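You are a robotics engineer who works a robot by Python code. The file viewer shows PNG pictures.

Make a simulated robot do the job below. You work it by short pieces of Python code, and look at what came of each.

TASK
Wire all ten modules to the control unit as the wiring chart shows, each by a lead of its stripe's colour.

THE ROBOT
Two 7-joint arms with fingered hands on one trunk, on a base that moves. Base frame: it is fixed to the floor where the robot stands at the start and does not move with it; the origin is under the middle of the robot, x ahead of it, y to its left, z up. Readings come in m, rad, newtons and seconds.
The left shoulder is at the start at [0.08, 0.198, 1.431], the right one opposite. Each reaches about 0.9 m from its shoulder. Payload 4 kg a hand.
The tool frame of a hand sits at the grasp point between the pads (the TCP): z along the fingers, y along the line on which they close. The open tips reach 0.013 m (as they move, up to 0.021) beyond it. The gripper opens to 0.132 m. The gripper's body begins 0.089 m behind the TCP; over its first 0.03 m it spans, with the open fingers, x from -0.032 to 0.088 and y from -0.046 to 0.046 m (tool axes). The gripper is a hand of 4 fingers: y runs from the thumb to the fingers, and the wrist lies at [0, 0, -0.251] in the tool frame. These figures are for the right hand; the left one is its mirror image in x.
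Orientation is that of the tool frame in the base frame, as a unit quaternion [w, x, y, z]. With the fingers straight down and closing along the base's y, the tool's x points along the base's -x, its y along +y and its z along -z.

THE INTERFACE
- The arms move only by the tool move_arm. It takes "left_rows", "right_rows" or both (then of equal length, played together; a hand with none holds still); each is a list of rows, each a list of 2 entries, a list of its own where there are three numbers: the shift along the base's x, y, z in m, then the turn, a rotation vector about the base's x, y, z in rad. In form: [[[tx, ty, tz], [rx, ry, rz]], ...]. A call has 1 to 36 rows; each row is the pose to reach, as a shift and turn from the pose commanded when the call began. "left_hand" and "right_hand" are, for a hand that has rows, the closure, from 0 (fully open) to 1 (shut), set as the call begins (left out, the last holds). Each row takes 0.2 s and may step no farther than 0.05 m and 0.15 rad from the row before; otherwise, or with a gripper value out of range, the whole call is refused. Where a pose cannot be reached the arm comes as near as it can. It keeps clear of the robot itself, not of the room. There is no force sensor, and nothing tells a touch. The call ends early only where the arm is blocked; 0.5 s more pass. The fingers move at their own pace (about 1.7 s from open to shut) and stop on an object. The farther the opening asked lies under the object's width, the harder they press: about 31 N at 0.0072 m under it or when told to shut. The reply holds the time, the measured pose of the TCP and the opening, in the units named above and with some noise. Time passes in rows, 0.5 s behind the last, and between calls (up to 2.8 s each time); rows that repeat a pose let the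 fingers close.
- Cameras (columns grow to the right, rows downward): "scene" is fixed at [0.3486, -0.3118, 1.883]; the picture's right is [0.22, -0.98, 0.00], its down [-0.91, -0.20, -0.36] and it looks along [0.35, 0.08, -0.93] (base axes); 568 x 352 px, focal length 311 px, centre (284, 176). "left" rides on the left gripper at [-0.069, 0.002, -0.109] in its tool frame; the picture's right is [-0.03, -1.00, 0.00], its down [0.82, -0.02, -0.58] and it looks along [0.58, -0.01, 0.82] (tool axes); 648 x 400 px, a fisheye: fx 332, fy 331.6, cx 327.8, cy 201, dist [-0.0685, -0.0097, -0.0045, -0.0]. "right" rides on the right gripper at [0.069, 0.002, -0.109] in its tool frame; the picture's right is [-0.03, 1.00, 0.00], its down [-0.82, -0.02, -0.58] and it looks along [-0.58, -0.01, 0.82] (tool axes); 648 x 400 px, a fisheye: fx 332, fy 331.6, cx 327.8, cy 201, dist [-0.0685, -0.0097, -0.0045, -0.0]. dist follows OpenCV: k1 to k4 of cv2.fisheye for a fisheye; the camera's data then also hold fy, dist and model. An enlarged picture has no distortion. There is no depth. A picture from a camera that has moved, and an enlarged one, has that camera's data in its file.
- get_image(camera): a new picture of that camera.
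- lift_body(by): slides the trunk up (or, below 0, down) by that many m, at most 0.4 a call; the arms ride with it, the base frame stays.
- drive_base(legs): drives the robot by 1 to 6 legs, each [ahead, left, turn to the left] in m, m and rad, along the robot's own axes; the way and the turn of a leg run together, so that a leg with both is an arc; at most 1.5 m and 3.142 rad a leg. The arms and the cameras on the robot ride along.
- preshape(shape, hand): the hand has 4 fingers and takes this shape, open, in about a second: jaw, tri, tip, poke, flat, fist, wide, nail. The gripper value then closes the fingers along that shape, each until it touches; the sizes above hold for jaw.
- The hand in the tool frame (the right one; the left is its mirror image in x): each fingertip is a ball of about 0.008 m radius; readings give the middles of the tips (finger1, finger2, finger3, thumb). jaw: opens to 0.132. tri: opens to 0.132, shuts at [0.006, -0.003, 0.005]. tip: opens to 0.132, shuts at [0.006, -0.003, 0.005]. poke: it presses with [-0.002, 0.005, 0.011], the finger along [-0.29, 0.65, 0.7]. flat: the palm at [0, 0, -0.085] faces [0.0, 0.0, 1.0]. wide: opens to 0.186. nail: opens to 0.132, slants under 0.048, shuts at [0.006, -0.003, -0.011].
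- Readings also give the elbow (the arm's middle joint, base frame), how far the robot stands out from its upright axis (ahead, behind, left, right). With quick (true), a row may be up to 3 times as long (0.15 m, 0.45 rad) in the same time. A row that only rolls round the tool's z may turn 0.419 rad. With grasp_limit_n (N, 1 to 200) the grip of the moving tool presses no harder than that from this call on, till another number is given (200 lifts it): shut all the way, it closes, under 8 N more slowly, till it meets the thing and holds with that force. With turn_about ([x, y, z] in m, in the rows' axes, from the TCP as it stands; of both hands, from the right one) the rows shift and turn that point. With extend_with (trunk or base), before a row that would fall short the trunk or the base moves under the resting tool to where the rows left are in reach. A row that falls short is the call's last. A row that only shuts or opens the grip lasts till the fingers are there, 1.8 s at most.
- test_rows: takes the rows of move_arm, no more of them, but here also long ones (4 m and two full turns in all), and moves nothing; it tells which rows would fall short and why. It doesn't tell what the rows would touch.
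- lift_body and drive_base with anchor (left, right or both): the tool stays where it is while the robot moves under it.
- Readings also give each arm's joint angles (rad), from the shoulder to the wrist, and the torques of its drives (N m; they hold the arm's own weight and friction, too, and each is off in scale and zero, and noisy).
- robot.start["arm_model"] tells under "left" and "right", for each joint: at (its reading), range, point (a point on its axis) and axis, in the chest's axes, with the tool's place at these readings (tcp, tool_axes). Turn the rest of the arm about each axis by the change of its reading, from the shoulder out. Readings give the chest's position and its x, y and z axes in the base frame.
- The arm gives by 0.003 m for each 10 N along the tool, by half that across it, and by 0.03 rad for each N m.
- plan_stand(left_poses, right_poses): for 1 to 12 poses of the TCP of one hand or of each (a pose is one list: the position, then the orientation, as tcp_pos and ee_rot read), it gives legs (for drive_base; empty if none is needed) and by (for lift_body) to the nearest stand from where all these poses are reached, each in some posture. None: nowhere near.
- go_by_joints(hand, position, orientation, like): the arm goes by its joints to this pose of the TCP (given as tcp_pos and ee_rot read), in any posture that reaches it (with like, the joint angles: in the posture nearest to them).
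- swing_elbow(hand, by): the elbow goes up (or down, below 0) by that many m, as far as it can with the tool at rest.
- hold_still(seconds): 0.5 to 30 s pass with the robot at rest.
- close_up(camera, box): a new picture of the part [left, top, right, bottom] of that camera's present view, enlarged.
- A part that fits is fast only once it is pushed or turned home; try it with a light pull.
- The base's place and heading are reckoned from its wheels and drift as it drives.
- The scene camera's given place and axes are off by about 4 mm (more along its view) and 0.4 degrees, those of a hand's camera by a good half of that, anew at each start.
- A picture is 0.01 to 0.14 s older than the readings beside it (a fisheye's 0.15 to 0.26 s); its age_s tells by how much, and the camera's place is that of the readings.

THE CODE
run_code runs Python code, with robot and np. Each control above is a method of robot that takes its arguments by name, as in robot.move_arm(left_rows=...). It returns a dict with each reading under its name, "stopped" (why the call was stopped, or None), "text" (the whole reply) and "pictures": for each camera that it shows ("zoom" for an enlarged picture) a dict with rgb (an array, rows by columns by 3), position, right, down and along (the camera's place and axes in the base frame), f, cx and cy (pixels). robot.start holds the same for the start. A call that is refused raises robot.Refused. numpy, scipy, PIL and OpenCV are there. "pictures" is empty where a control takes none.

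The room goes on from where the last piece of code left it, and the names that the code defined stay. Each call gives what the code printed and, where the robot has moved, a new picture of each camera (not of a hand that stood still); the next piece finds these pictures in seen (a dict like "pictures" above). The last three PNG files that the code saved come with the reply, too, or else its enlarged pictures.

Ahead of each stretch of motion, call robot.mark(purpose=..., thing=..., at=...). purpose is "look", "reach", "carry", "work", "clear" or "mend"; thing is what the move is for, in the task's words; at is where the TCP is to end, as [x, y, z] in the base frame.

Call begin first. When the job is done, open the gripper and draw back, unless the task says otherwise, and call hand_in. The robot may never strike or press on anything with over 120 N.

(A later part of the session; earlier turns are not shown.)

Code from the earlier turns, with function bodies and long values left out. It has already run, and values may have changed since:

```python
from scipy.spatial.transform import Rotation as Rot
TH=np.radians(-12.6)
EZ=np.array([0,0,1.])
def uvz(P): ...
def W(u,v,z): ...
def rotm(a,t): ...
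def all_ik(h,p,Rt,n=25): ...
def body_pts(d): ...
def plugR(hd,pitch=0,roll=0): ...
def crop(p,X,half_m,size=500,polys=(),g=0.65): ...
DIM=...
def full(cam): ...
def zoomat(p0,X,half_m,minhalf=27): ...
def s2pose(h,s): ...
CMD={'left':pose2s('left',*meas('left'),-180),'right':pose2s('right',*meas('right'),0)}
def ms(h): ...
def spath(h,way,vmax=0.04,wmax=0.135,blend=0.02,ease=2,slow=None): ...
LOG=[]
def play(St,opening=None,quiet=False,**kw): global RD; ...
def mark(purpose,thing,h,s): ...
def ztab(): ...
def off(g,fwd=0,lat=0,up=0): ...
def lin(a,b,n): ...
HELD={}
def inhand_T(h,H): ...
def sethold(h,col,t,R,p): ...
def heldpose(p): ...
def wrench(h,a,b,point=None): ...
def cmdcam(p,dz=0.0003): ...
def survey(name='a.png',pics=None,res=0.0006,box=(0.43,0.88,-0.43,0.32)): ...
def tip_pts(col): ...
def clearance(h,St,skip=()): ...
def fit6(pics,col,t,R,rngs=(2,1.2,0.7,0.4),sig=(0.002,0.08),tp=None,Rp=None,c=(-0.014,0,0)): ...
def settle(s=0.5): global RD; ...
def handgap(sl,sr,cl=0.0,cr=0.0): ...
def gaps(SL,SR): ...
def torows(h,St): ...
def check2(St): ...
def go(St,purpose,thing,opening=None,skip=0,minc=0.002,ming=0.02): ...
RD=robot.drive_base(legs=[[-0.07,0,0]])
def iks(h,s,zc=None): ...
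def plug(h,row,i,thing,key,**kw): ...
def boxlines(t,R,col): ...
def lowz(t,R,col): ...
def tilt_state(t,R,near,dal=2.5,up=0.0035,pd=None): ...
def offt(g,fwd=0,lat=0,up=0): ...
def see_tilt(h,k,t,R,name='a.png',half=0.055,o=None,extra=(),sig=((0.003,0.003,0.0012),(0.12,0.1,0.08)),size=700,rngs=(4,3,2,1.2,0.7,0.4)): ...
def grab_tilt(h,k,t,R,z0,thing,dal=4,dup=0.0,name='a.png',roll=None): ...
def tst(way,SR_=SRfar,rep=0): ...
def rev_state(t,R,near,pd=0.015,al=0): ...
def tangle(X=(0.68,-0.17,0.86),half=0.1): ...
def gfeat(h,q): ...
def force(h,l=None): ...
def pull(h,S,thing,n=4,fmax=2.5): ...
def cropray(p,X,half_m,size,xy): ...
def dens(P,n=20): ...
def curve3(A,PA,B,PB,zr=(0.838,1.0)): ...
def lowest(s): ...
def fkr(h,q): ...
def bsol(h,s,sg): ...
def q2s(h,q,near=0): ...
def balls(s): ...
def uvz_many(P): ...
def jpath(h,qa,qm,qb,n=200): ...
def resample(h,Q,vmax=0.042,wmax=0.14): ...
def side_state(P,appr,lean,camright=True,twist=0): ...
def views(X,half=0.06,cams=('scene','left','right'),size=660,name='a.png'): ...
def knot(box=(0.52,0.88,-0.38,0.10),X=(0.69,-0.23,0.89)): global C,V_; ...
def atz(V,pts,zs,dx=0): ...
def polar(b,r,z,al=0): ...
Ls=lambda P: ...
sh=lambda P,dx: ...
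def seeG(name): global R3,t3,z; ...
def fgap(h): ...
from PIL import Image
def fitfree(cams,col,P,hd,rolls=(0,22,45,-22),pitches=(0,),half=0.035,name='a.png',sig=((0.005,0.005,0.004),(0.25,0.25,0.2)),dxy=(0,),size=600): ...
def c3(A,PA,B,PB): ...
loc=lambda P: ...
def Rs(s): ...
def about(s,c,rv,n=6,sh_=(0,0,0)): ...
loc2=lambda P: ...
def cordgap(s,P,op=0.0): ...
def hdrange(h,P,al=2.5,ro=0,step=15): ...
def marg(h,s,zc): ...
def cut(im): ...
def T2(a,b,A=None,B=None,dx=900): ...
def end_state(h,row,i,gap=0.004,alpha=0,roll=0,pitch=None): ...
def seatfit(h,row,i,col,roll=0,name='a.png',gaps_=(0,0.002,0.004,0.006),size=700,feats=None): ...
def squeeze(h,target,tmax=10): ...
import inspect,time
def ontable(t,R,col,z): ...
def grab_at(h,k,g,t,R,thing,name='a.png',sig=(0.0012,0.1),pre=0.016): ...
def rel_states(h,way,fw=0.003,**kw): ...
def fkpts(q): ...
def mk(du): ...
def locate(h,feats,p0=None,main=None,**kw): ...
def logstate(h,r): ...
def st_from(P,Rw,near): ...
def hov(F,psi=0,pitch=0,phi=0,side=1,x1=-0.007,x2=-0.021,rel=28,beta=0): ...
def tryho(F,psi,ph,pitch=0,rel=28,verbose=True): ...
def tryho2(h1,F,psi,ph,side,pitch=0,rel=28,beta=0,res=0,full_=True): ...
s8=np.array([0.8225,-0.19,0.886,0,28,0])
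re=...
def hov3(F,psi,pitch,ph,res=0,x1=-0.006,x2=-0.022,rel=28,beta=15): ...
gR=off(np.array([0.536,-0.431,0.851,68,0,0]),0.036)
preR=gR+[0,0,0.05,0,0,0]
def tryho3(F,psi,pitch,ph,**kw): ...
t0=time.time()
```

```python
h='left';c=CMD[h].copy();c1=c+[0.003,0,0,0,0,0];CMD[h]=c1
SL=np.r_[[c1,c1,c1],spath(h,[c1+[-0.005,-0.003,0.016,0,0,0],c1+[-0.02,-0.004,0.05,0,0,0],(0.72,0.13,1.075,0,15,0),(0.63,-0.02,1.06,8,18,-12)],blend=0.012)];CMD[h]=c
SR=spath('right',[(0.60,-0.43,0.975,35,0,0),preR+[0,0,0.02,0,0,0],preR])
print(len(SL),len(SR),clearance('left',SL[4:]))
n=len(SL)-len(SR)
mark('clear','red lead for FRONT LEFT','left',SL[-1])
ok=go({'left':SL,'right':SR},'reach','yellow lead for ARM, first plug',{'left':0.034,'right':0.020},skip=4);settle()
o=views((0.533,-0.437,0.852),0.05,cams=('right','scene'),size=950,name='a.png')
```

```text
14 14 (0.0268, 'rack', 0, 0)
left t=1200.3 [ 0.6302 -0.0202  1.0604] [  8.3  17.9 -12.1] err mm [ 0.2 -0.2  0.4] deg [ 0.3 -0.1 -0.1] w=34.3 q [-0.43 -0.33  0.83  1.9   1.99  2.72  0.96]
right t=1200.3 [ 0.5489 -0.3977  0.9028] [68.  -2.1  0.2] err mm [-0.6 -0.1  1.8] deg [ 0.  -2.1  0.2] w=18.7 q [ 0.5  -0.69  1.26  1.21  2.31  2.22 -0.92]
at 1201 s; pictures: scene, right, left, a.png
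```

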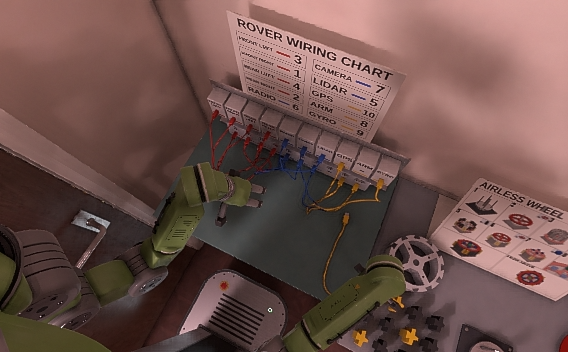

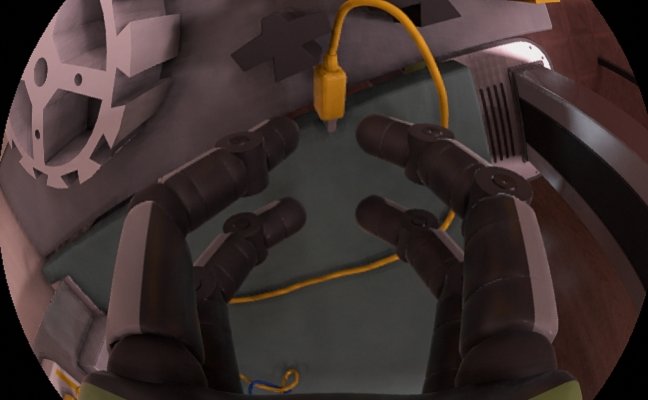

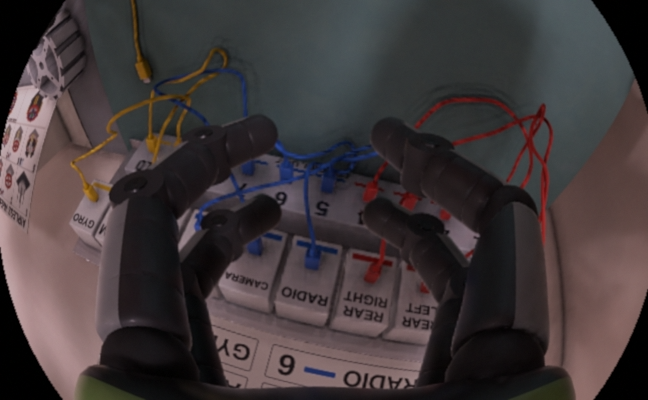

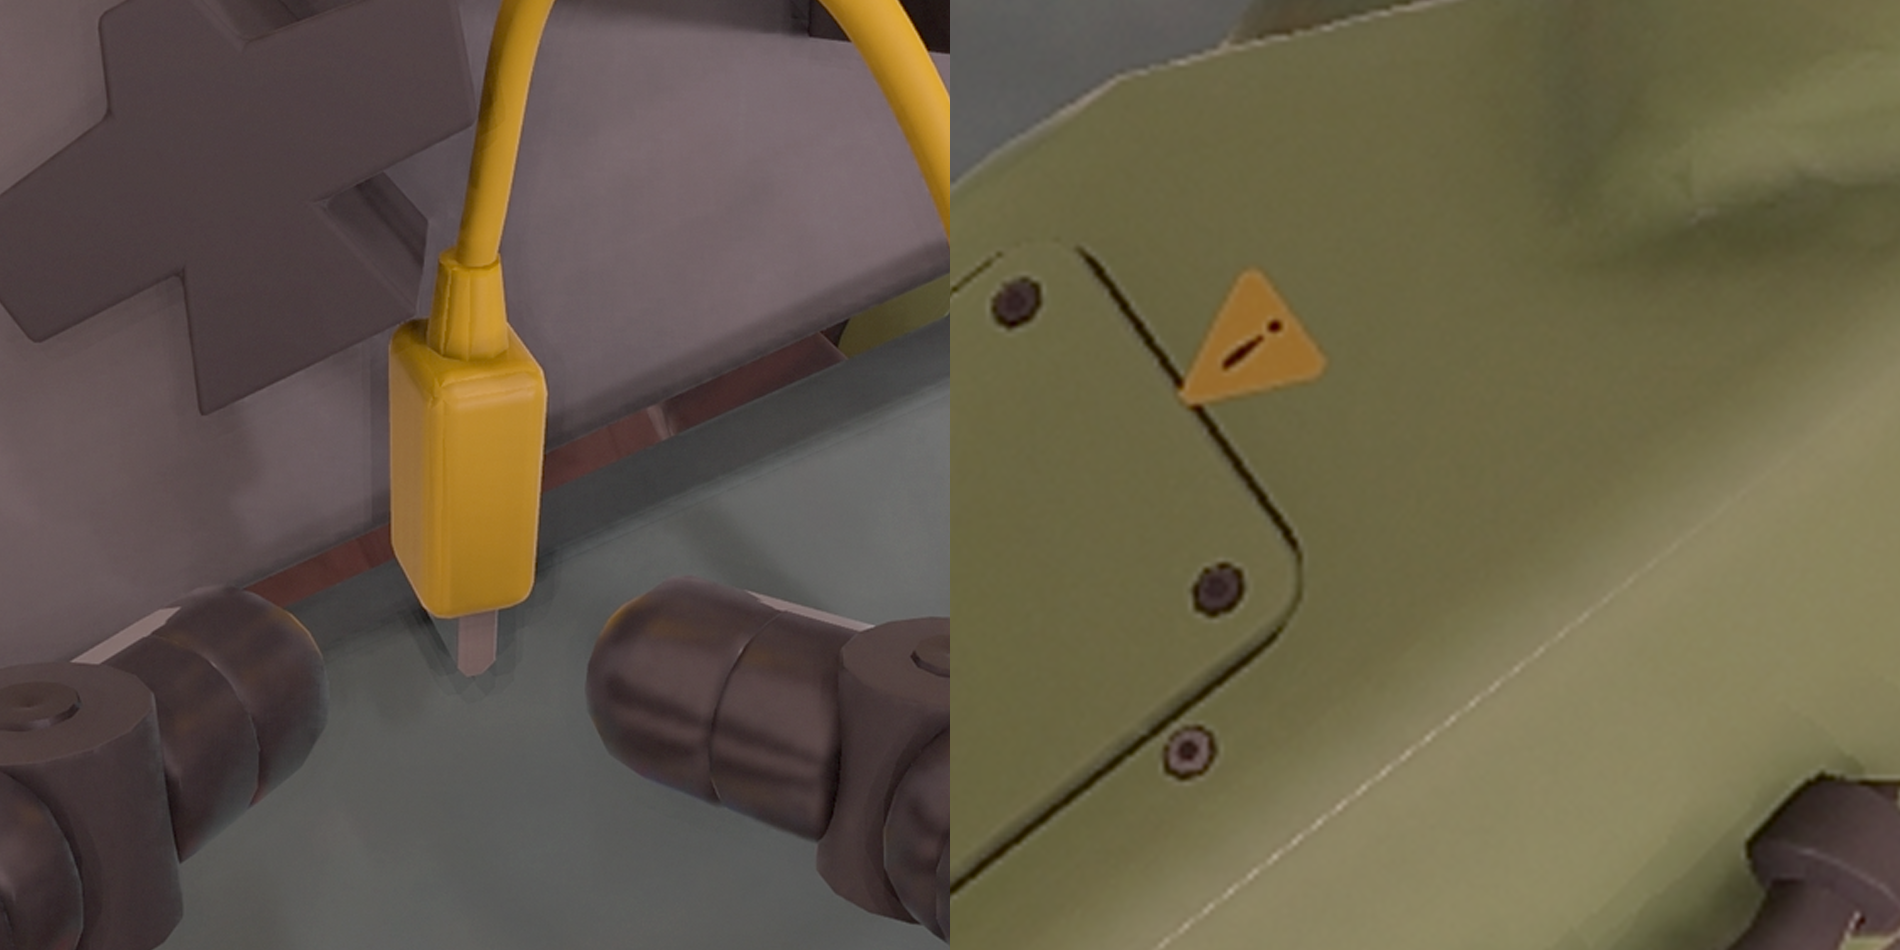

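```python
h='right';m=ms(h);CMD[h][4]=m[4];CMD[h][2]=m[2]-0.0003;print(CMD[h],m)
t,R=fitfree(['right'],'Y',(0.535,-0.436,0.853),66,rolls=(90,75,105),pitches=(-10,-20),dxy=(-0.003,0.003),name='a.png',sig=((0.005,0.005,0.004),(0.25,0.25,0.2)),half=0.04,size=800)
print('tip',uvz(t+0.009*R[:,0]).round(4),'boot',uvz(t-0.037*R[:,0]).round(4))
V=o['right']
atz(V,[(203,413),(422,315),(426,215),(318,203),(475,122),(183,273),(35,340)],[0.84,0.85,0.86,0.87])
atz(V,[(545,500),(950,320),(330,610)],[0.84])
```

```text
[ 0.5495 -0.3976  0.9024 68.     -2.0979  0.    ] [ 0.5489 -0.3978  0.9027 68.0406 -2.0979  0.1961]
face [ 0.5395 -0.422   0.8469] ypr [65.2 16.5 71.5] n 86 0.23 low -1.4
tip [ 0.5431 -0.4142  0.8443] boot [ 0.5247 -0.4543  0.8574]
(203, 413) [(np.float64(0.559), np.float64(-0.4522), np.float64(0.84)), (np.float64(0.5567), np.float64(-0.4536), np.float64(0.85)), (np.float64(0.5544), np.float64(-0.455), np.float64(0.86)), (np.float64(0.552), np.float64(-0.4564), np.float64(0.87))]
(422, 315) [(np.float64(0.5327), np.float64(-0.4517), np.float64(0.84)), (np.float64(0.5319), np.float64(-0.4531), np.float64(0.85)), (np.float64(0.531), np.float64(-0.4545), np.float64(0.86)), (np.float64(0.5302), np.float64(-0.4559), np.float64(0.87))]
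(426, 215) [(np.float64(0.5284), np.float64(-0.4603), np.float64(0.84)), (np.float64(0.5278), np.float64(-0.4612), np.float64(0.85)), (np.float64(0.5272), np.float64(-0.4621), np.float64(0.86)), (np.float64(0.5266), np.float64(-0.463), np.float64(0.87))]
(318, 203) [(np.float64(0.5382), np.float64(-0.4657), np.float64(0.84)), (np.float64(0.537), np.float64(-0.4663), np.float64(0.85)), (np.float64(0.5359), np.float64(-0.4669), np.float64(0.86)), (np.float64(0.5347), np.float64(-0.4676), np.float64(0.87))]
(475, 122) [(np.float64(0.5205), np.float64(-0.4659), np.float64(0.84)), (np.float64(0.5203), np.float64(-0.4665), np.float64(0.85)), (np.float64(0.5202), np.float64(-0.4672), np.float64(0.86)), (np.float64(0.5201), np.float64(-0.4678), np.float64(0.87))]
(183, 273) [(np.float64(0.5541), np.float64(-0.4655), np.float64(0.84)), (np.float64(0.5521), np.float64(-0.4661), np.float64(0.85)), (np.float64(0.55), np.float64(-0.4667), np.float64(0.86)), (np.float64(0.548), np.float64(-0.4674), np.float64(0.87))]
(35, 340) [(np.float64(0.572), np.float64(-0.466), np.float64(0.84)), (np.float64(0.5689), np.float64(-0.4666), np.float64(0.85)), (np.float64(0.5659), np.float64(-0.4673), np.float64(0.86)), (np.float64(0.5628), np.float64(-0.4679), np.float64(0.87))]
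(545, 500) [(np.float64(0.5278), np.float64(-0.4283), np.float64(0.84))]
(950, 320) [(np.float64(0.481), np.float64(-0.4287), np.float64(0.84))]
(330, 610) [(np.float64(0.556), np.float64(-0.4265), np.float64(0.84))]
at 1201 s; pictures: a.png
```

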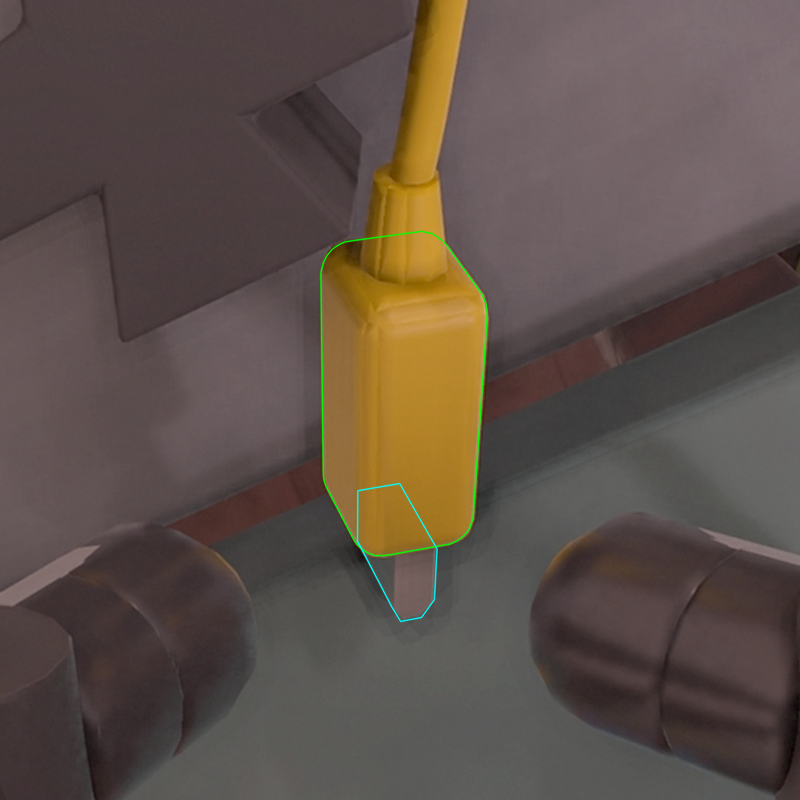

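```python
t=t+0.0012*EZ
P=uvz(t-0.0065*R[:,0]);gR=off(np.array([P[0],P[1],0.8503,65.5,-0.5,0]),0.036);print(P,gR)
S=spath(h,[gR+[0,0,0.018,0,0,0],gR],vmax=0.016,blend=0.005,ease=0,slow=(0.012,0.005))
print(check2({h:S}).split('\n')[0])
mark('reach','yellow lead for ARM, first plug',h,gR);b=LOG[-1]
ok=play({h:S});F=wrench(h,b,LOG[-1])[0].round(1);print(F)
o=views(tuple(P+[0,-0.008,0]),0.04,cams=('right',),size=800,name='a.png')
```

```text
[ 0.5369 -0.4277  0.85  ] [ 0.5518 -0.3949  0.8503 65.5    -0.5     0.    ]
every row is in reach
right t=1202.1 [ 0.552  -0.3965  0.8507] [65.6 -0.4 -0.1] err mm [ 0.2 -1.6  0.4] deg [ 0.1  0.1 -0.1] w=18.7 q [ 0.51 -0.6   1.09  1.19  2.44  2.06 -0.78]
[ 0.7 -0.  -0.7]
at 1202 s; pictures: scene, right, a.png
```

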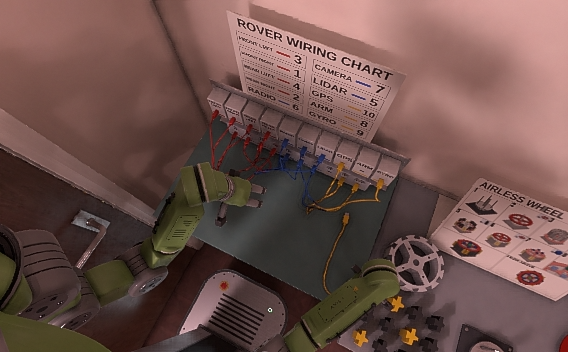

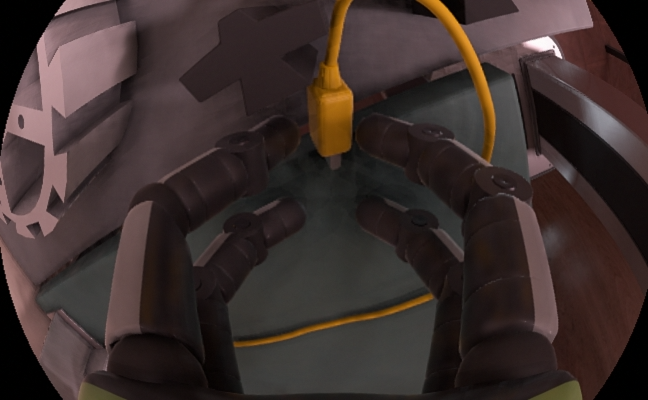

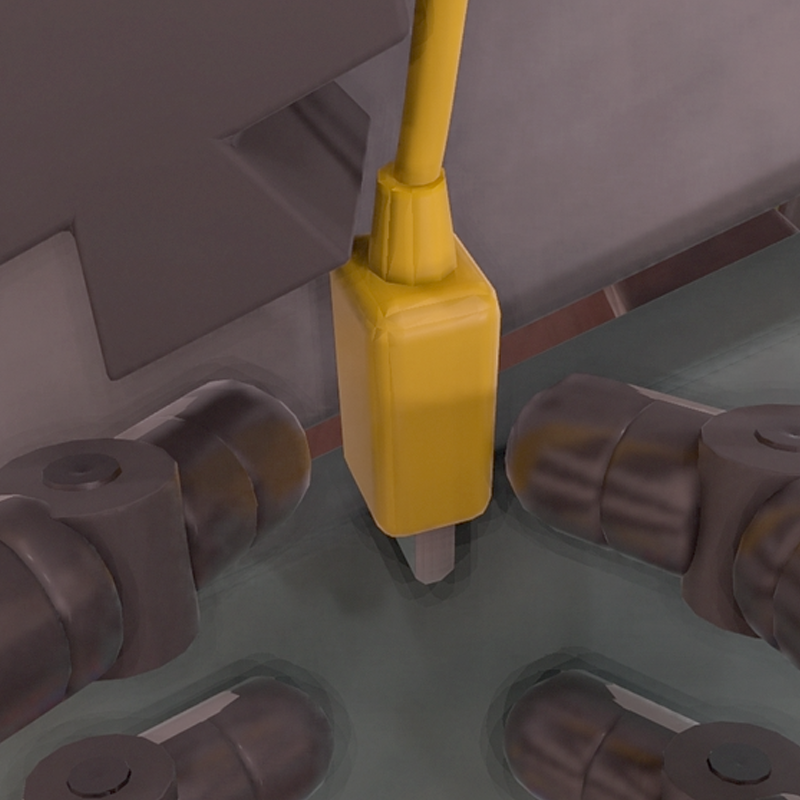

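```python
g=off(gR,0,0.0015);b=LOG[-1]
play({h:[g]*3},{h:0.0055},quiet=True);print(wrench(h,b,LOG[-1])[0].round(1),fgap(h),np.round(np.array(RD[h+'_fingertips'])*1000,1))
z=cmdcam(zoomat(cmdcam(full(h)),t-0.014*R[:,0],0.038));res=[]
for ro in(75,90):
    R0=plugR(TH+np.radians(65.5),np.radians(-16),np.radians(ro));res.append(fit6([z],'Y',t,R0,(3,2,1.2,0.7,0.4),(0.002,0.15)))
t2,R2,n,e,sd=max(res,key=lambda o:o[2]);sethold(h,'Y',t2,R2,z);print(inhand_T(h,HELD[h]),n,e,'low %.1f'%((lowz(t2,R2,'Y')-ztab())*1000))
Image.fromarray(crop(z,t2-0.014*R2[:,0],0.038,800,[(t2+body_pts(DIM['Y'])@R2.T,(0,255,0),True),(t2+tip_pts('Y')@R2.T,(0,255,255),True)])).save('a.png')
```

```text
[-0.6  0.   0.3] (np.float64(10.4), np.float64(22.9)) [[ 18.   11.7   4.1]
 [-18.2   4.9   2.4]
 [-18.2  -5.5   1.2]
 [ 19.  -11.2   3.6]]
[-29.45   1.49  -2.5    0.89 -14.68  85.6 ] 63 1.043081599736136 low 0.3
at 1203 s; pictures: scene, right, a.png
```

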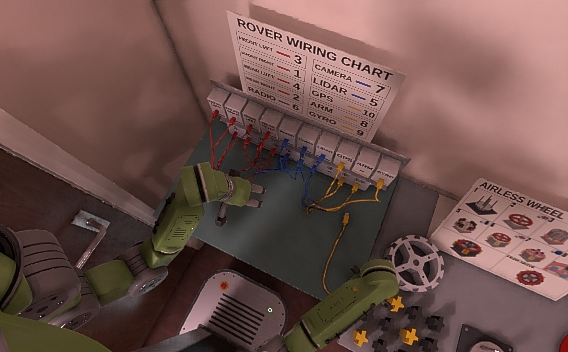

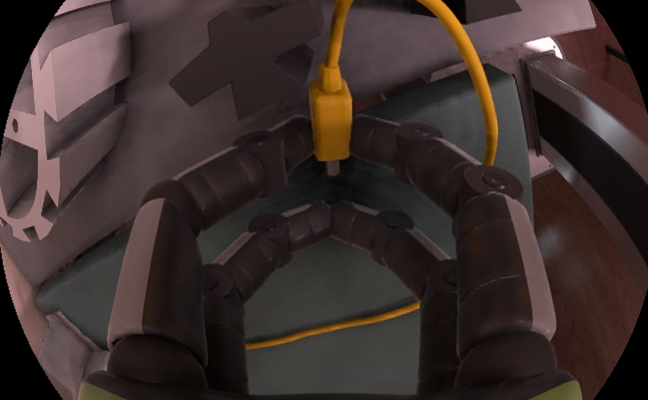

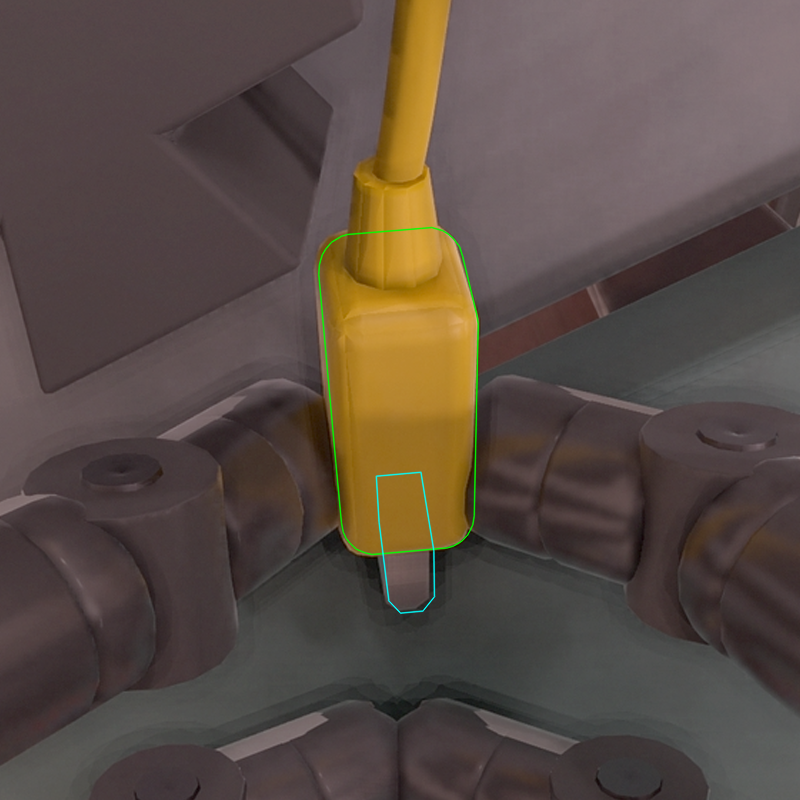

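```python
t0=LOG[-1]['time']
while LOG[-1]['time']-t0<9:
    settle(1.5);f=fgap(h);print(LOG[-1]['time'],f,LOG[-1][h+'_width'])
    if f[0]>19 and f[1]<23.6: break
c=CMD[h].copy();S=spath(h,[c+[-0.001,0.003,0.02,0,0,0],c+[0.002,0.014,0.06,-3,0,0],c+[0.015,0.045,0.085,-12,0,5]],vmax=0.018,blend=0.01)
ok=go({h:S},'carry','yellow lead for ARM, to the other hand');settle();print(force(h),fgap(h))
def see_rear(h,name='a.png',pits=(0,-15,15,30)):
    p0=full(h);t,R=heldpose(p0);z=zoomat(p0,t-0.014*R[:,0],0.038);res=[];c=np.array([-0.0065,0,0])
    for dp in pits:
        R1=R@Rot.from_rotvec([0,0,np.radians(dp)]).as_matrix();res.append(fit6([z],'Y',t+R@c-R1@c,R1,(3,2,1.2,0.7,0.4),(0.0012,(0.08,0.08,0.2)),c=c))
    t2,R2,n,e,sd=max(res,key=lambda o:o[2]);sethold(h,'Y',t2,R2,z);print(inhand_T(h,HELD[h]),n,round(e,2))
    Image.fromarray(crop(z,t2-0.014*R2[:,0],0.038,700,[(t2+body_pts(DIM['Y'])@R2.T,(0,255,0),True),(t2+tip_pts('Y')@R2.T,(0,255,255),True)])).save(name);return t2,R2
t2,R2=see_rear(h)
```

```text
1204.7 (np.float64(10.4), np.float64(23.7)) 0.0079
1206.2 (np.float64(11.4), np.float64(24.1)) 0.0078
1207.7 (np.float64(11.4), np.float64(24.1)) 0.0079
1209.2 (np.float64(11.4), np.float64(24.1)) 0.0079
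1210.7 (np.float64(11.4), np.float64(24.1)) 0.0079
1212.2 (np.float64(11.4), np.float64(24.1)) 0.0079
right t=1214.2 [ 0.5648 -0.3515  0.9358] [53.3 -0.5  4.9] err mm [-0.7 -2.2  0.5] deg [-0.2  0.  -0.1] w=7.9 q [ 0.38 -0.67  1.35  1.16  2.17  2.5  -0.71]
[ 0.3 -0.  -0.7] (np.float64(11.4), np.float64(24.1))
[-29.69   0.67  -3.05   0.81 -13.83  85.97] 82 0.73
at 1215 s; pictures: scene, right, a.png
```

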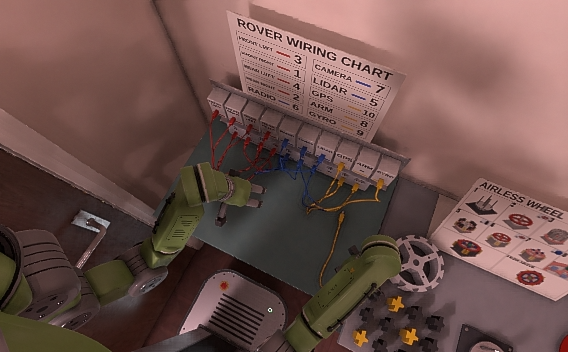

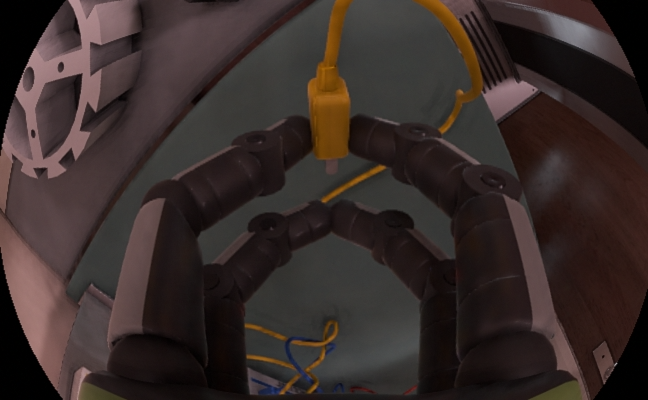

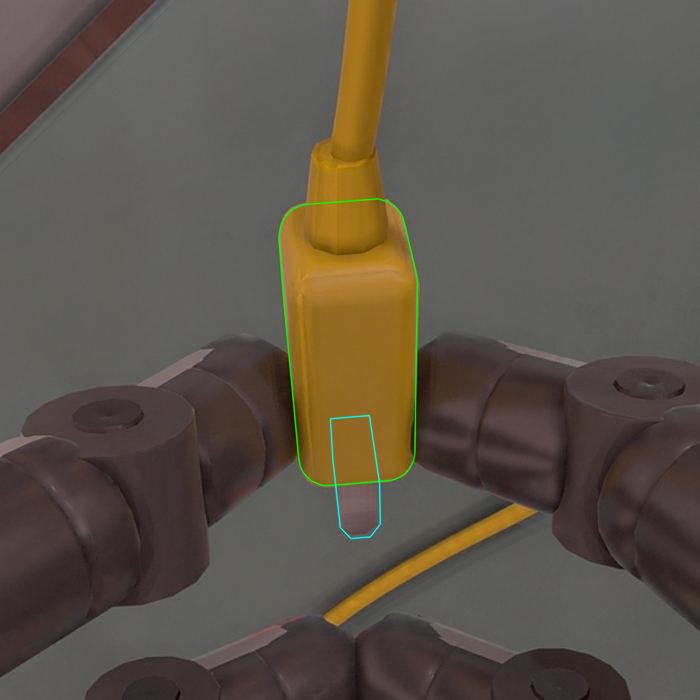

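```python
C=survey('a.png',res=0.0004,box=(0.42,0.88,-0.58,0.0))
o=views((0.72,-0.30,0.85),0.04,cams=('scene','left','right'),size=660,name='b.png')
```

```text
0 R [0.8554 0.1902] 0 n 47 area 220
1 R [0.847 0.136] 8 n 20 area 234
2 R [0.8458 0.0812] 8 n 26 area 275
3 R [0.8476 0.0292] 0 n 20 area 226
4 B [ 0.8506 -0.025 ] 3 n 34 area 237
5 B [ 0.8528 -0.0798] 3 n 41 area 244
6 B [ 0.8499 -0.1341] 0 n 36 area 221
7 Y [ 0.8474 -0.2412] -4 n 17 area 231
8 Y [ 0.8471 -0.2951] -8 n 26 area 239
9 Y [ 0.7353 -0.2894] 0 n 31 area 451
at 1215 s; pictures: a.png, b.png
```

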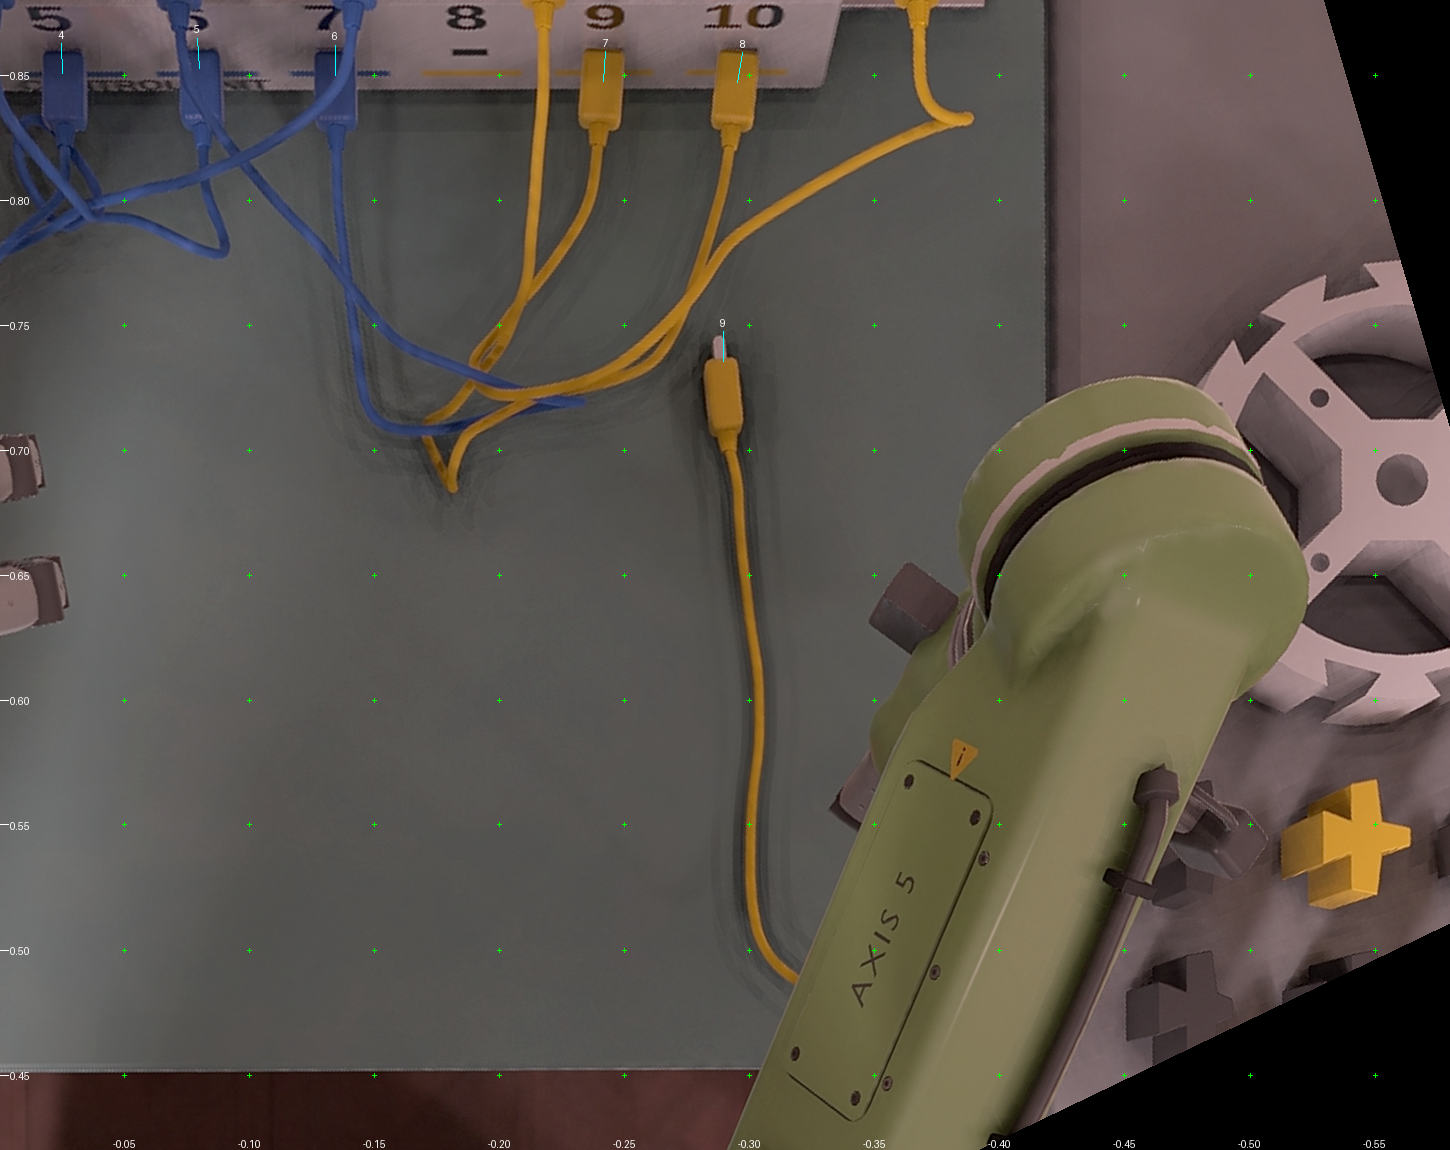

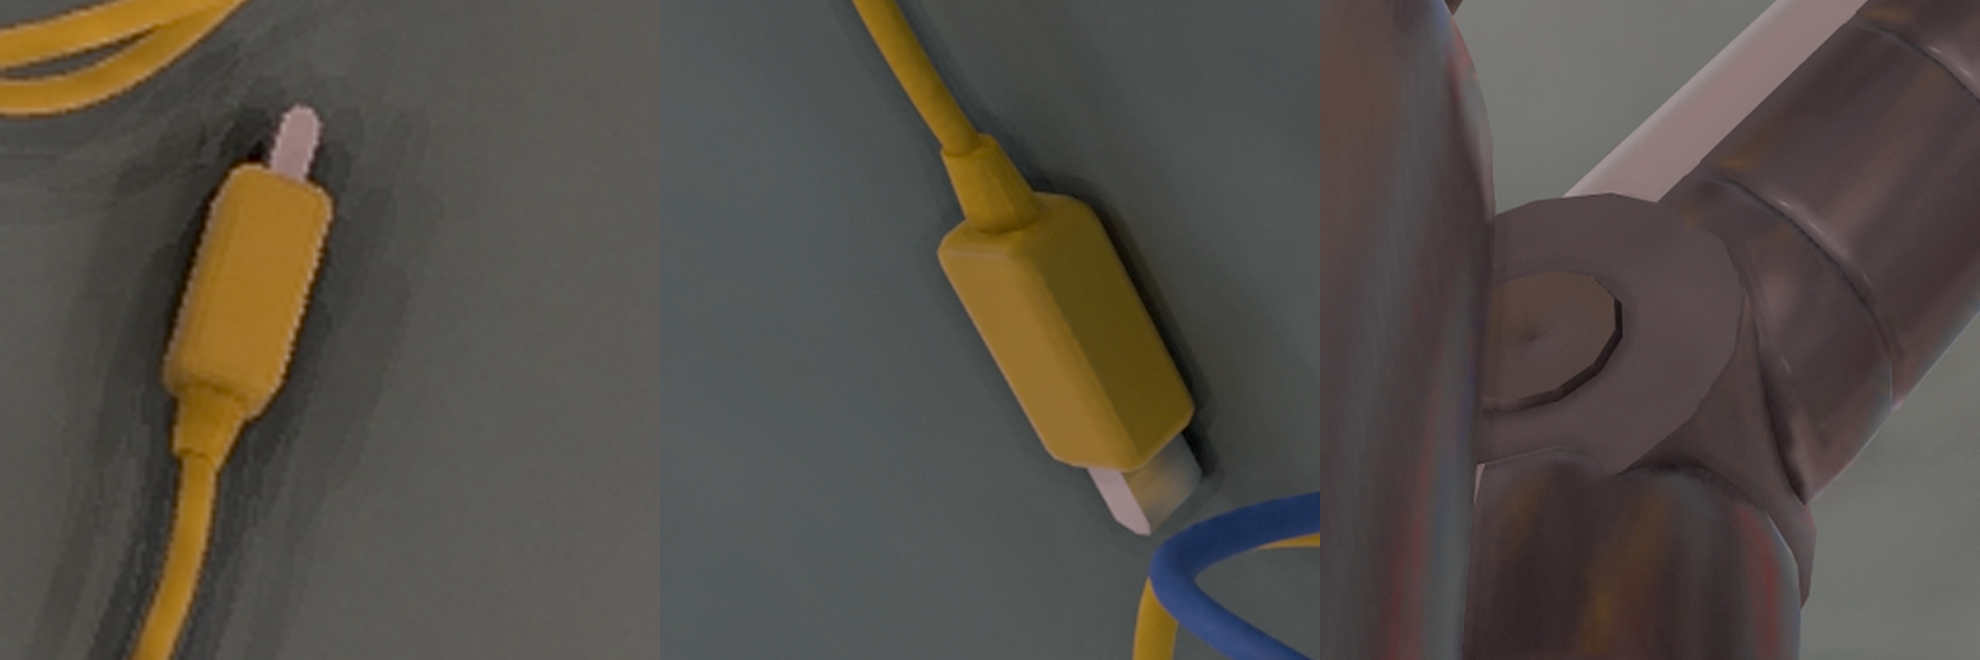

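```python
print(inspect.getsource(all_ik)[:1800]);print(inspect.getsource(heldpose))
H=HELD['right'];H['R']=H['R']@Rot.from_rotvec([np.pi,0,0]).as_matrix();print(inhand_T('right',H))
def plug_of(h,s):
    p,Rt=s2pose(h,s);return p+Rt@HELD[h]['t'],Rt@HELD[h]['R']
def taker(t,R,res=0,x2=-0.022,rel=28,up=0.0):
    R2=R@Rot.from_rotvec([np.radians(res),0,0]).as_matrix()@Rot.from_rotvec([0,-np.radians(rel),0]).as_matrix()
    return st_from(uvz(t+x2*R[:,0]+up*R[:,2]),R2,0)
s=np.array([0.63,-0.28,0.94,5,0,50]);t,R=plug_of('right',s);print(uvz(t),Rot.from_matrix(plugR(TH).T@R).as_euler('ZYX',degrees=True),taker(t,R))
for hh,ss in(('right',s),('left',taker(t,R))):
    print(hh,[(round(m,2),np.round(q,2).tolist()) for m,q in sorted(iks(hh,ss),key=lambda x:-x[0]) if q[5]>0][:2])
print(np.round(RD['right_joint angles'],2),[(round(m,2),np.round(q,2).tolist()) for m,q in sorted(iks('right',CMD['right']),key=lambda x:abs(x[1][2]-1.35)) if q[5]>0][:1])
```

```text
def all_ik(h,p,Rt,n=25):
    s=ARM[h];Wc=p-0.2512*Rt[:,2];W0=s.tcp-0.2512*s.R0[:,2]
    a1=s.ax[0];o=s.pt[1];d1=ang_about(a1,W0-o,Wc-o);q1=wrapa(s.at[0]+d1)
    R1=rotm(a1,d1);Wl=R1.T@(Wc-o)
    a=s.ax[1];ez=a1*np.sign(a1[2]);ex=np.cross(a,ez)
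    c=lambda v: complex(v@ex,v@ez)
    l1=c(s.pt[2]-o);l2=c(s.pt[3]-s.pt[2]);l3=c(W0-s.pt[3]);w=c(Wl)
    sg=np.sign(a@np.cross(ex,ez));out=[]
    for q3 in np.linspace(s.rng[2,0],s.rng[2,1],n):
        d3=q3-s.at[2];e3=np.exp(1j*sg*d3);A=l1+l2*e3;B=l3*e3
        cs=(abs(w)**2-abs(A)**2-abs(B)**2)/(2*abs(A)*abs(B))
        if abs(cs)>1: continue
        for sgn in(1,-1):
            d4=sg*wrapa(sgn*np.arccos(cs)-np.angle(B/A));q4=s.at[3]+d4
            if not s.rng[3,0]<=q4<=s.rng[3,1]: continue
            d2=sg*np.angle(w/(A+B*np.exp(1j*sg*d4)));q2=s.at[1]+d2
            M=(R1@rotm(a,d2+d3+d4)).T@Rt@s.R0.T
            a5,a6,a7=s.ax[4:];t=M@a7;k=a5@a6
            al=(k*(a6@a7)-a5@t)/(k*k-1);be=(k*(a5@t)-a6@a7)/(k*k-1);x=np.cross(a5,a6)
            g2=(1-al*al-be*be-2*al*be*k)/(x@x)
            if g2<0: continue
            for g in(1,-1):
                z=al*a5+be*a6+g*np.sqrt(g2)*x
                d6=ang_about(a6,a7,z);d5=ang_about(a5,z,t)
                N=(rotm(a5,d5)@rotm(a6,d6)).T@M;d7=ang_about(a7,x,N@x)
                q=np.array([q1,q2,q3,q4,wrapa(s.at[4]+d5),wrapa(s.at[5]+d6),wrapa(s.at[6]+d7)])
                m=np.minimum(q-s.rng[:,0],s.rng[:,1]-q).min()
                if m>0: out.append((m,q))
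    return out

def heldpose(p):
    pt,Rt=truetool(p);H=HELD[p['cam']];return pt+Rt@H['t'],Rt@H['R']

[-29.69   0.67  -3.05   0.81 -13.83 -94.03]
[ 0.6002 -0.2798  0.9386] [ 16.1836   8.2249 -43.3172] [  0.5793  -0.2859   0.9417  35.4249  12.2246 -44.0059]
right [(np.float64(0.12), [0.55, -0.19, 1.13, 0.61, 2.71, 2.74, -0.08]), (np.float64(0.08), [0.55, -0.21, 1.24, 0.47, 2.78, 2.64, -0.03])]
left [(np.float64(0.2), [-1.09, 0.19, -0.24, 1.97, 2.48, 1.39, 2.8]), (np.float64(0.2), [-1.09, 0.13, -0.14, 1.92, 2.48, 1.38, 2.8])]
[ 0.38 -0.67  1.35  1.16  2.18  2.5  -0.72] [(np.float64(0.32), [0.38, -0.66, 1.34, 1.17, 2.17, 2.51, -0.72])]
at 1215 s; pictures: none, as the robot has not moved
```

```python
def fk2(h,q):
    AM=robot.start['arm_model'][h];P=[np.array(p,float) for p in AM['point']]+[np.array(AM['tcp'])];A=[np.array(a,float) for a in AM['axis']]
    for j in range(7):
        Rj=rotm(A[j],q[j]-AM['at'][j])
        for k in range(j+1,8): P[k]=P[j]+Rj@(P[k]-P[j])
        for k in range(j+1,7): A[k]=Rj@A[k]
    Cx=np.array(RD['chest axes']);return np.array([uvz(np.array(RD['chest position'])+Cx.T@p) for p in P])
def armpts(h,q):
    P=fk2(h,q);a=np.linspace(0,1,7)[:,None];return np.r_[P[3]+a*(P[5]-P[3]),P[5]+a[1:4]*(P[7]-P[5])]
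def best(h,s):
    Q=[x for x in iks(h,s) if x[1][5]>0 and x[1][4]>0.5]
    return max(Q,key=lambda x:x[0]) if Q else (-1,None)
def score(x,verbose=False):
    s=np.array(x[:6]);t,R=plug_of('right',s);sl=taker(t,R,res=x[6])
    mr,qr=best('right',s)
    if qr is None: return -1
    ml,ql=best('left',sl)
    if ql is None: return -0.5
    A,B=armpts('left',ql),armpts('right',qr);d=np.linalg.norm(A[:,None]-B[None],axis=2).min()
    sc=min(mr,ml,(d-0.13)*5)-0.002*x[6]
    if verbose: print(np.round(x,3),'L',sl.round(3),'m %.2f %.2f d %.3f'%(mr,ml,d),np.round(qr,2),np.round(ql,2),'gap',handgap(sl,s,0.004,0.007)[0])
    return sc
lo=np.array([0.56,-0.36,0.91,-35,-35,35,0]);hi=np.array([0.66,-0.12,1.03,40,25,75,15]);rng=np.random.default_rng(0);t0=time.time()
X=lo+(hi-lo)*rng.random((1500,7));Sx=np.array([score(x) for x in X]);top=[]
for i in np.argsort(-Sx)[:6]:
    x,sx=X[i],Sx[i]
    for k in range(150):
        y=np.clip(x+(hi-lo)*0.06*rng.standard_normal(7),lo,hi);sy=score(y)
        if sy>sx: x,sx=y,sy
    top.append(x);score(x,True)
print(time.time()-t0)
```

```text
[ 0.585 -0.355  0.91  32.495 16.297 35.     0.   ] L [  0.543  -0.382   0.898  66.582  18.05  -66.016] m 0.29 0.39 d 0.186 [ 0.67 -0.22  1.34  0.33  2.57  2.54 -0.72] [-1.48  0.52 -0.03  0.82  1.51  1.34 -2.17] gap 0.0013
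[ 0.635 -0.129  0.931 34.719 -7.467 35.     0.392] L [  0.594  -0.159   0.94   66.828  -1.786 -52.613] m 0.26 0.39 d 0.183 [-0.02 -0.06  1.24  0.38  2.55  2.6   0.05] [-1.04 -0.76  1.02  1.38  2.24  1.08 -2.6 ] gap 0.0013
[  0.598  -0.264   0.915   6.724 -11.127  38.776  10.539] L [  0.549  -0.27    0.927  34.955   0.328 -38.626] m 0.21 0.21 d 0.172 [ 0.42 -0.34  1.45  0.36  2.64  2.54  0.16] [-1.03  0.1  -0.14  1.99  2.65  1.52  2.76] gap 0.0025
[ 0.606 -0.195  0.91  22.156 -9.457 35.     0.   ] L [  0.56   -0.215   0.92   54.428  -3.616 -51.892] m 0.29 0.35 d 0.191 [ 0.17 -0.29  1.34  0.47  2.57  2.57  0.11] [-1.1  -0.78  1.13  1.21  2.42  0.89 -2.65] gap 0.0013
[ 0.593 -0.255  0.91  11.189 -4.731 35.     1.365] L [  0.543  -0.266   0.916  43.011   0.899 -53.204] m 0.26 0.26 d 0.183 [ 0.39 -0.45  1.34  0.68  2.6   2.57  0.08] [-1.14 -0.79  1.34  0.9   2.48  0.71 -2.74] gap 0.0014
[  0.649  -0.168   0.928  19.126 -15.277  42.646   5.058] L [  0.604  -0.185   0.944  48.62   -3.087 -38.112] m 0.20 0.22 d 0.187 [0.14 0.06 1.13 0.26 2.66 2.61 0.21] [-0.81  0.03 -0.14  2.13  2.64  1.63  2.76] gap 0.0019
19.575003623962402
at 1215 s; pictures: none, as the robot has not moved
```

```python
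H=HELD['right'];H['R']=H['R']@Rot.from_rotvec([np.pi,0,0]).as_matrix();print(inhand_T('right',H))
def best(h,s,q7rng=(-4,4)):
    Q=[x for x in iks(h,s) if x[1][5]>0.35 and x[1][4]>-0.5 and q7rng[0]<x[1][6]<q7rng[1]]
    return max(Q,key=lambda x:x[0]) if Q else (-1,None)
def score(x,verbose=False):
    s=np.array(x[:6]);t,R=plug_of('right',s);sl=taker(t,R,res=x[6],x2=-0.0225,rel=29)
    mr,qr=best('right',s)
    if qr is None: return -1
    ml,ql=best('left',sl)
    if ql is None: return -0.5
    A,B=armpts('left',ql),armpts('right',qr);d=np.linalg.norm(A[:,None]-B[None],axis=2).min()
    sc=min(mr,ml,(d-0.13)*6,0.45)-0.003*abs(x[6])
    if verbose: print(np.round(x,3),'L',sl.round(3),'m %.2f %.2f d %.3f'%(mr,ml,d),np.round(qr,2),np.round(ql,2),'gap',handgap(sl,s,0.004,0.007)[0])
    return sc
for hdr in[(20,60),(60,110),(-20,20),(-100,-40)]:
    lo=np.array([0.60,-0.36,0.93,hdr[0],-30,-95,-15]);hi=np.array([0.72,-0.05,1.03,hdr[1],30,0,15]);print(hdr)
    X=lo+(hi-lo)*rng.random((700,7));Sx=np.array([score(x) for x in X])
    for i in np.argsort(-Sx)[:3]:
        x,sx=X[i],Sx[i]
        for k in range(150):
            y=np.clip(x+(hi-lo)*0.06*rng.standard_normal(7),lo,hi);sy=score(y)
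            if sy>sx: x,sx=y,sy
        score(x,True)
```

```text
[-29.69   0.67  -3.05   0.81 -13.83  85.97]
(20, 60)
[  0.664  -0.309   0.975  32.49   -9.532 -95.     15.   ] L [ 0.62  -0.334  0.983 16.603 20.094  3.816] m 0.84 0.66 d 0.201 [-0.54 -0.32  0.39  1.27  0.88  1.89  1.03] [-1.11  0.75  0.29  0.69  2.04  2.14  2.19] gap 0.0015
[  0.616  -0.279   0.965  44.64    1.887 -95.     15.   ] L [ 0.578 -0.314  0.963 27.18  31.037  7.443] m 0.69 0.53 d 0.201 [-0.73 -0.46  0.29  1.46  0.87  1.88  1.29] [-1.23  0.81  0.18  0.58  1.84  2.21  2.47] gap 0.0015
[  0.616  -0.183   0.935  60.      4.615 -92.482  15.   ] L [ 0.588 -0.226  0.931 40.659 32.833 11.268] m 0.73 0.47 d 0.201 [-0.99 -0.42  0.29  1.36  0.92  1.85  1.41] [-1.12  0.62  0.39  0.5   1.77  2.35  2.53] gap 0.0015
(60, 110)
[  0.66   -0.104   0.931  67.385  -2.03  -95.     15.   ] L [ 0.638 -0.151  0.932 50.571 27.294  6.121] m 0.84 0.51 d 0.201 [-0.98 -0.28  0.39  1.07  0.89  1.71  1.42] [-0.93  0.3   0.71  0.64  1.81  2.36  2.44] gap 0.0015
[  0.62   -0.143   0.942  65.545   9.03  -95.     15.   ] L [ 0.597 -0.189  0.933 46.553 37.823 10.15 ] m 0.74 0.44 d 0.201 [-1.04 -0.37  0.29  1.3   0.88  1.84  1.51] [-1.09  0.51  0.5   0.5   1.65  2.42  2.54] gap 0.0015
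[  0.72   -0.05    0.939  74.481   2.418 -95.     15.   ] L [ 0.704 -0.099  0.936 56.924 31.544  7.63 ] m 0.84 0.53 d 0.201 [-0.89 -0.12  0.39  0.92  0.91  1.47  1.64] [-0.78  0.49  0.5   0.6   1.78  2.3   2.47] gap 0.0015
(-20, 20)
[  0.674  -0.355   1.     20.    -16.539 -95.     15.   ] L [ 0.627 -0.37   1.014  4.68  13.345  1.85 ] m 0.89 0.63 d 0.201 [-0.41 -0.26  0.5   1.18  0.85  1.98  0.78] [-1.07  0.89  0.18  0.72  2.18  2.14  1.95] gap 0.0015
[  0.716  -0.05    0.969 -15.596  -5.663   0.     15.   ] L [  0.667  -0.036   0.976 -45.706 -22.302  89.778] m 0.46 0.61 d 0.190 [-0.41  0.14  1.13  0.49  2.34  2.33  1.41] [-1.03 -0.03  0.6   0.75  0.82  2.25  0.63] gap 0.0015
[  0.643  -0.05    0.999 -20.     25.737 -27.477   9.917] L [  0.599  -0.033   0.979 -55.005  20.876  78.953] m 0.32 0.66 d 0.184 [-0.85 -0.04  1.34  0.36  1.54  2.52  1.74] [-1.21 -0.23  0.29  1.52  0.99  2.18  1.21] gap 0.0014
(-100, -40)
[  0.624  -0.121   0.93  -49.129  30.      0.     15.   ] L [  0.594  -0.086   0.906 -77.168   9.108 107.009] m 0.63 0.53 d 0.201 [-0.74 -0.43  1.02  1.2   1.82  2.22  2.26] [-1.26  0.08  0.18  0.57  0.57  2.16  1.71] gap 0.0015
[  0.659  -0.131   0.93  -52.777  30.      0.     15.   ] L [  0.632  -0.094   0.906 -80.815   9.108 107.009] m 0.65 0.53 d 0.201 [-0.65 -0.28  0.92  1.16  1.82  2.21  2.24] [-1.14  0.14  0.07  0.62  0.56  1.96  1.86] gap 0.0015
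[  0.705  -0.191   0.937 -63.762  30.     -0.937  15.   ] L [  0.685  -0.15    0.913 -92.152   9.492 106.284] m 0.65 0.47 d 0.201 [-0.47 -0.14  0.92  0.99  1.83  2.21  2.26] [-1.01  0.25  0.07  0.5   0.48  1.66  2.13] gap 0.0015
at 1215 s; pictures: none, as the robot has not moved
```

```python
for sR in[np.array([0.635,-0.215,0.962,35,-3,-90.]),np.array([0.63,-0.24,0.962,28,-3,-90.]),np.array([0.635,-0.20,0.962,45,-3,-90.])]:
    t,R=plug_of('right',sR);sL=taker(t,R,res=0,x2=-0.0225,rel=29)
    score(np.r_[sR,0],True)
    c=CMD['right'];SR=spath('right',[(c+sR)/2+[0,0,0.01,0,0,0],sR],blend=0.02)
    preL=offt(sL,-0.008,0,0.055)
    SL=spath('left',[(0.60,-0.10,1.10,12,22,-6),preL])
    n=len(SR)+3-len(SL);SL=np.r_[np.repeat(CMD['left'][None],max(n,0),0),SL]
    SL2=np.array(lin(preL,offt(sL,-0.008,0,0.008),4)+[sL])
    print(len(SR),len(SL),gaps(SL,SR),[handgap(s_,sR,0.0,0.007)[0] for s_ in SL2],check2({'left':np.r_[SL,SL2],'right':SR}).split('\n')[0][:200],'low',round(lowest(sR),3))
```

```text
[  0.635  -0.215   0.962  35.     -3.    -90.      0.   ] L [ 0.591 -0.243  0.964 23.786 25.183 -5.447] m 0.61 0.73 d 0.123 [-0.85 -0.43  0.92  0.74  0.84  2.25  1.06] [-1.11  0.    0.92  0.91  1.99  2.1   2.28] gap 0.0028
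15 18 0.0055 [0.0178, 0.0139, 0.0124, 0.0098, 0.0023] every row is in reach low 0.906
[  0.63   -0.24    0.962  28.     -3.    -90.      0.   ] L [ 0.583 -0.262  0.964 16.786 25.183 -5.447] m 0.52 0.73 d 0.097 [-0.79 -0.42  1.02  0.57  0.82  2.34  1.06] [-1.14  0.08  0.71  1.1   1.99  2.13  2.15] gap 0.0028
15 18 0.0072 [0.0178, 0.0139, 0.0124, 0.0098, 0.0023] every row is in reach low 0.906
[  0.635  -0.2     0.962  45.     -3.    -90.      0.   ] L [ 0.597 -0.235  0.964 33.786 25.183 -5.447] m 0.79 0.64 d 0.158 [-0.9  -0.33  0.39  1.31  0.89  2.07  1.02] [-1.1   0.11  0.81  0.91  1.91  2.2   2.36] gap 0.0028
14 17 0.0037 [0.0178, 0.0139, 0.0124, 0.0098, 0.0023] every row is in reach low 0.906
at 1215 s; pictures: scene
```

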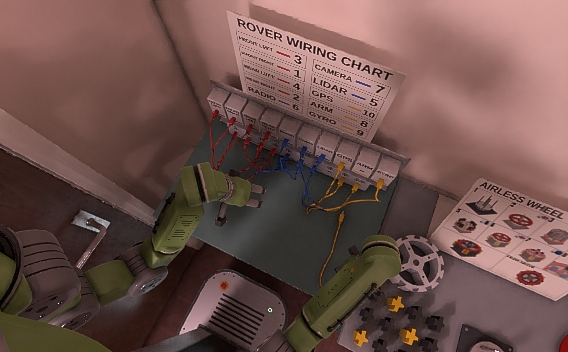

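```python
sR=np.array([0.635,-0.205,0.962,43,-3,-90.]);t,R=plug_of('right',sR);sL=taker(t,R,res=0,x2=-0.0225,rel=29)
c=CMD['right'];SR=spath('right',[(c+sR)/2+[0,0,0.01,0,0,0],sR],blend=0.02)
preL=offt(sL,-0.008,0,0.075)
SL=spath('left',[(0.615,-0.08,1.125,15,22,-8),preL+[0,0.02,0.04,0,0,0],preL],vmax=0.02)
print(len(SR),len(SL),gaps(SL,SR))
mark('carry','yellow lead for ARM, to the other hand','right',sR)
ok=go({'right':SR,'left':SL},'carry','yellow lead for ARM, to the other hand',{'left':0.0235},ming=0.012)
if ok:
    settle();print(fgap('right'),np.round(RD['left_joint torques'],1),np.round(RD['right_joint torques'],1),np.linalg.norm(armpts('left',RD['left_joint angles'])[:,None]-armpts('right',RD['right_joint angles'])[None],axis=2).min())
    t2,R2=see_rear('right');o=views(tuple(uvz(t2-0.03*R2[:,0])),0.07,cams=('left',),size=800,name='b.png')
```

```text
14 17 -0.0265
NOT RUN left hand would fall short: row 8 (row 8: the arm would meet the other arm; short by 0.022 m and 0.035 rad; the last pose is in reach with the trunk moved by -0.2 m; with extend_with the robot looks for a place from which the rows are in reach)
left fingertips at the last pose, as now bent (base frame): [[0.467, -0.404, 1.015], [0.498, -0.393, 1.03], [0.483, -0.346, 1.026], [0.453, -0.357, 1.011]]
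right fingertips at the last pose, as now bent (base frame): [[0.543, -0.358, 0.952], [0.573, -0.338, 0.956], [0.574, -0.338, 0.968], [0.543, -0.358, 0.976]]
at 1215 s; pictures: scene
```

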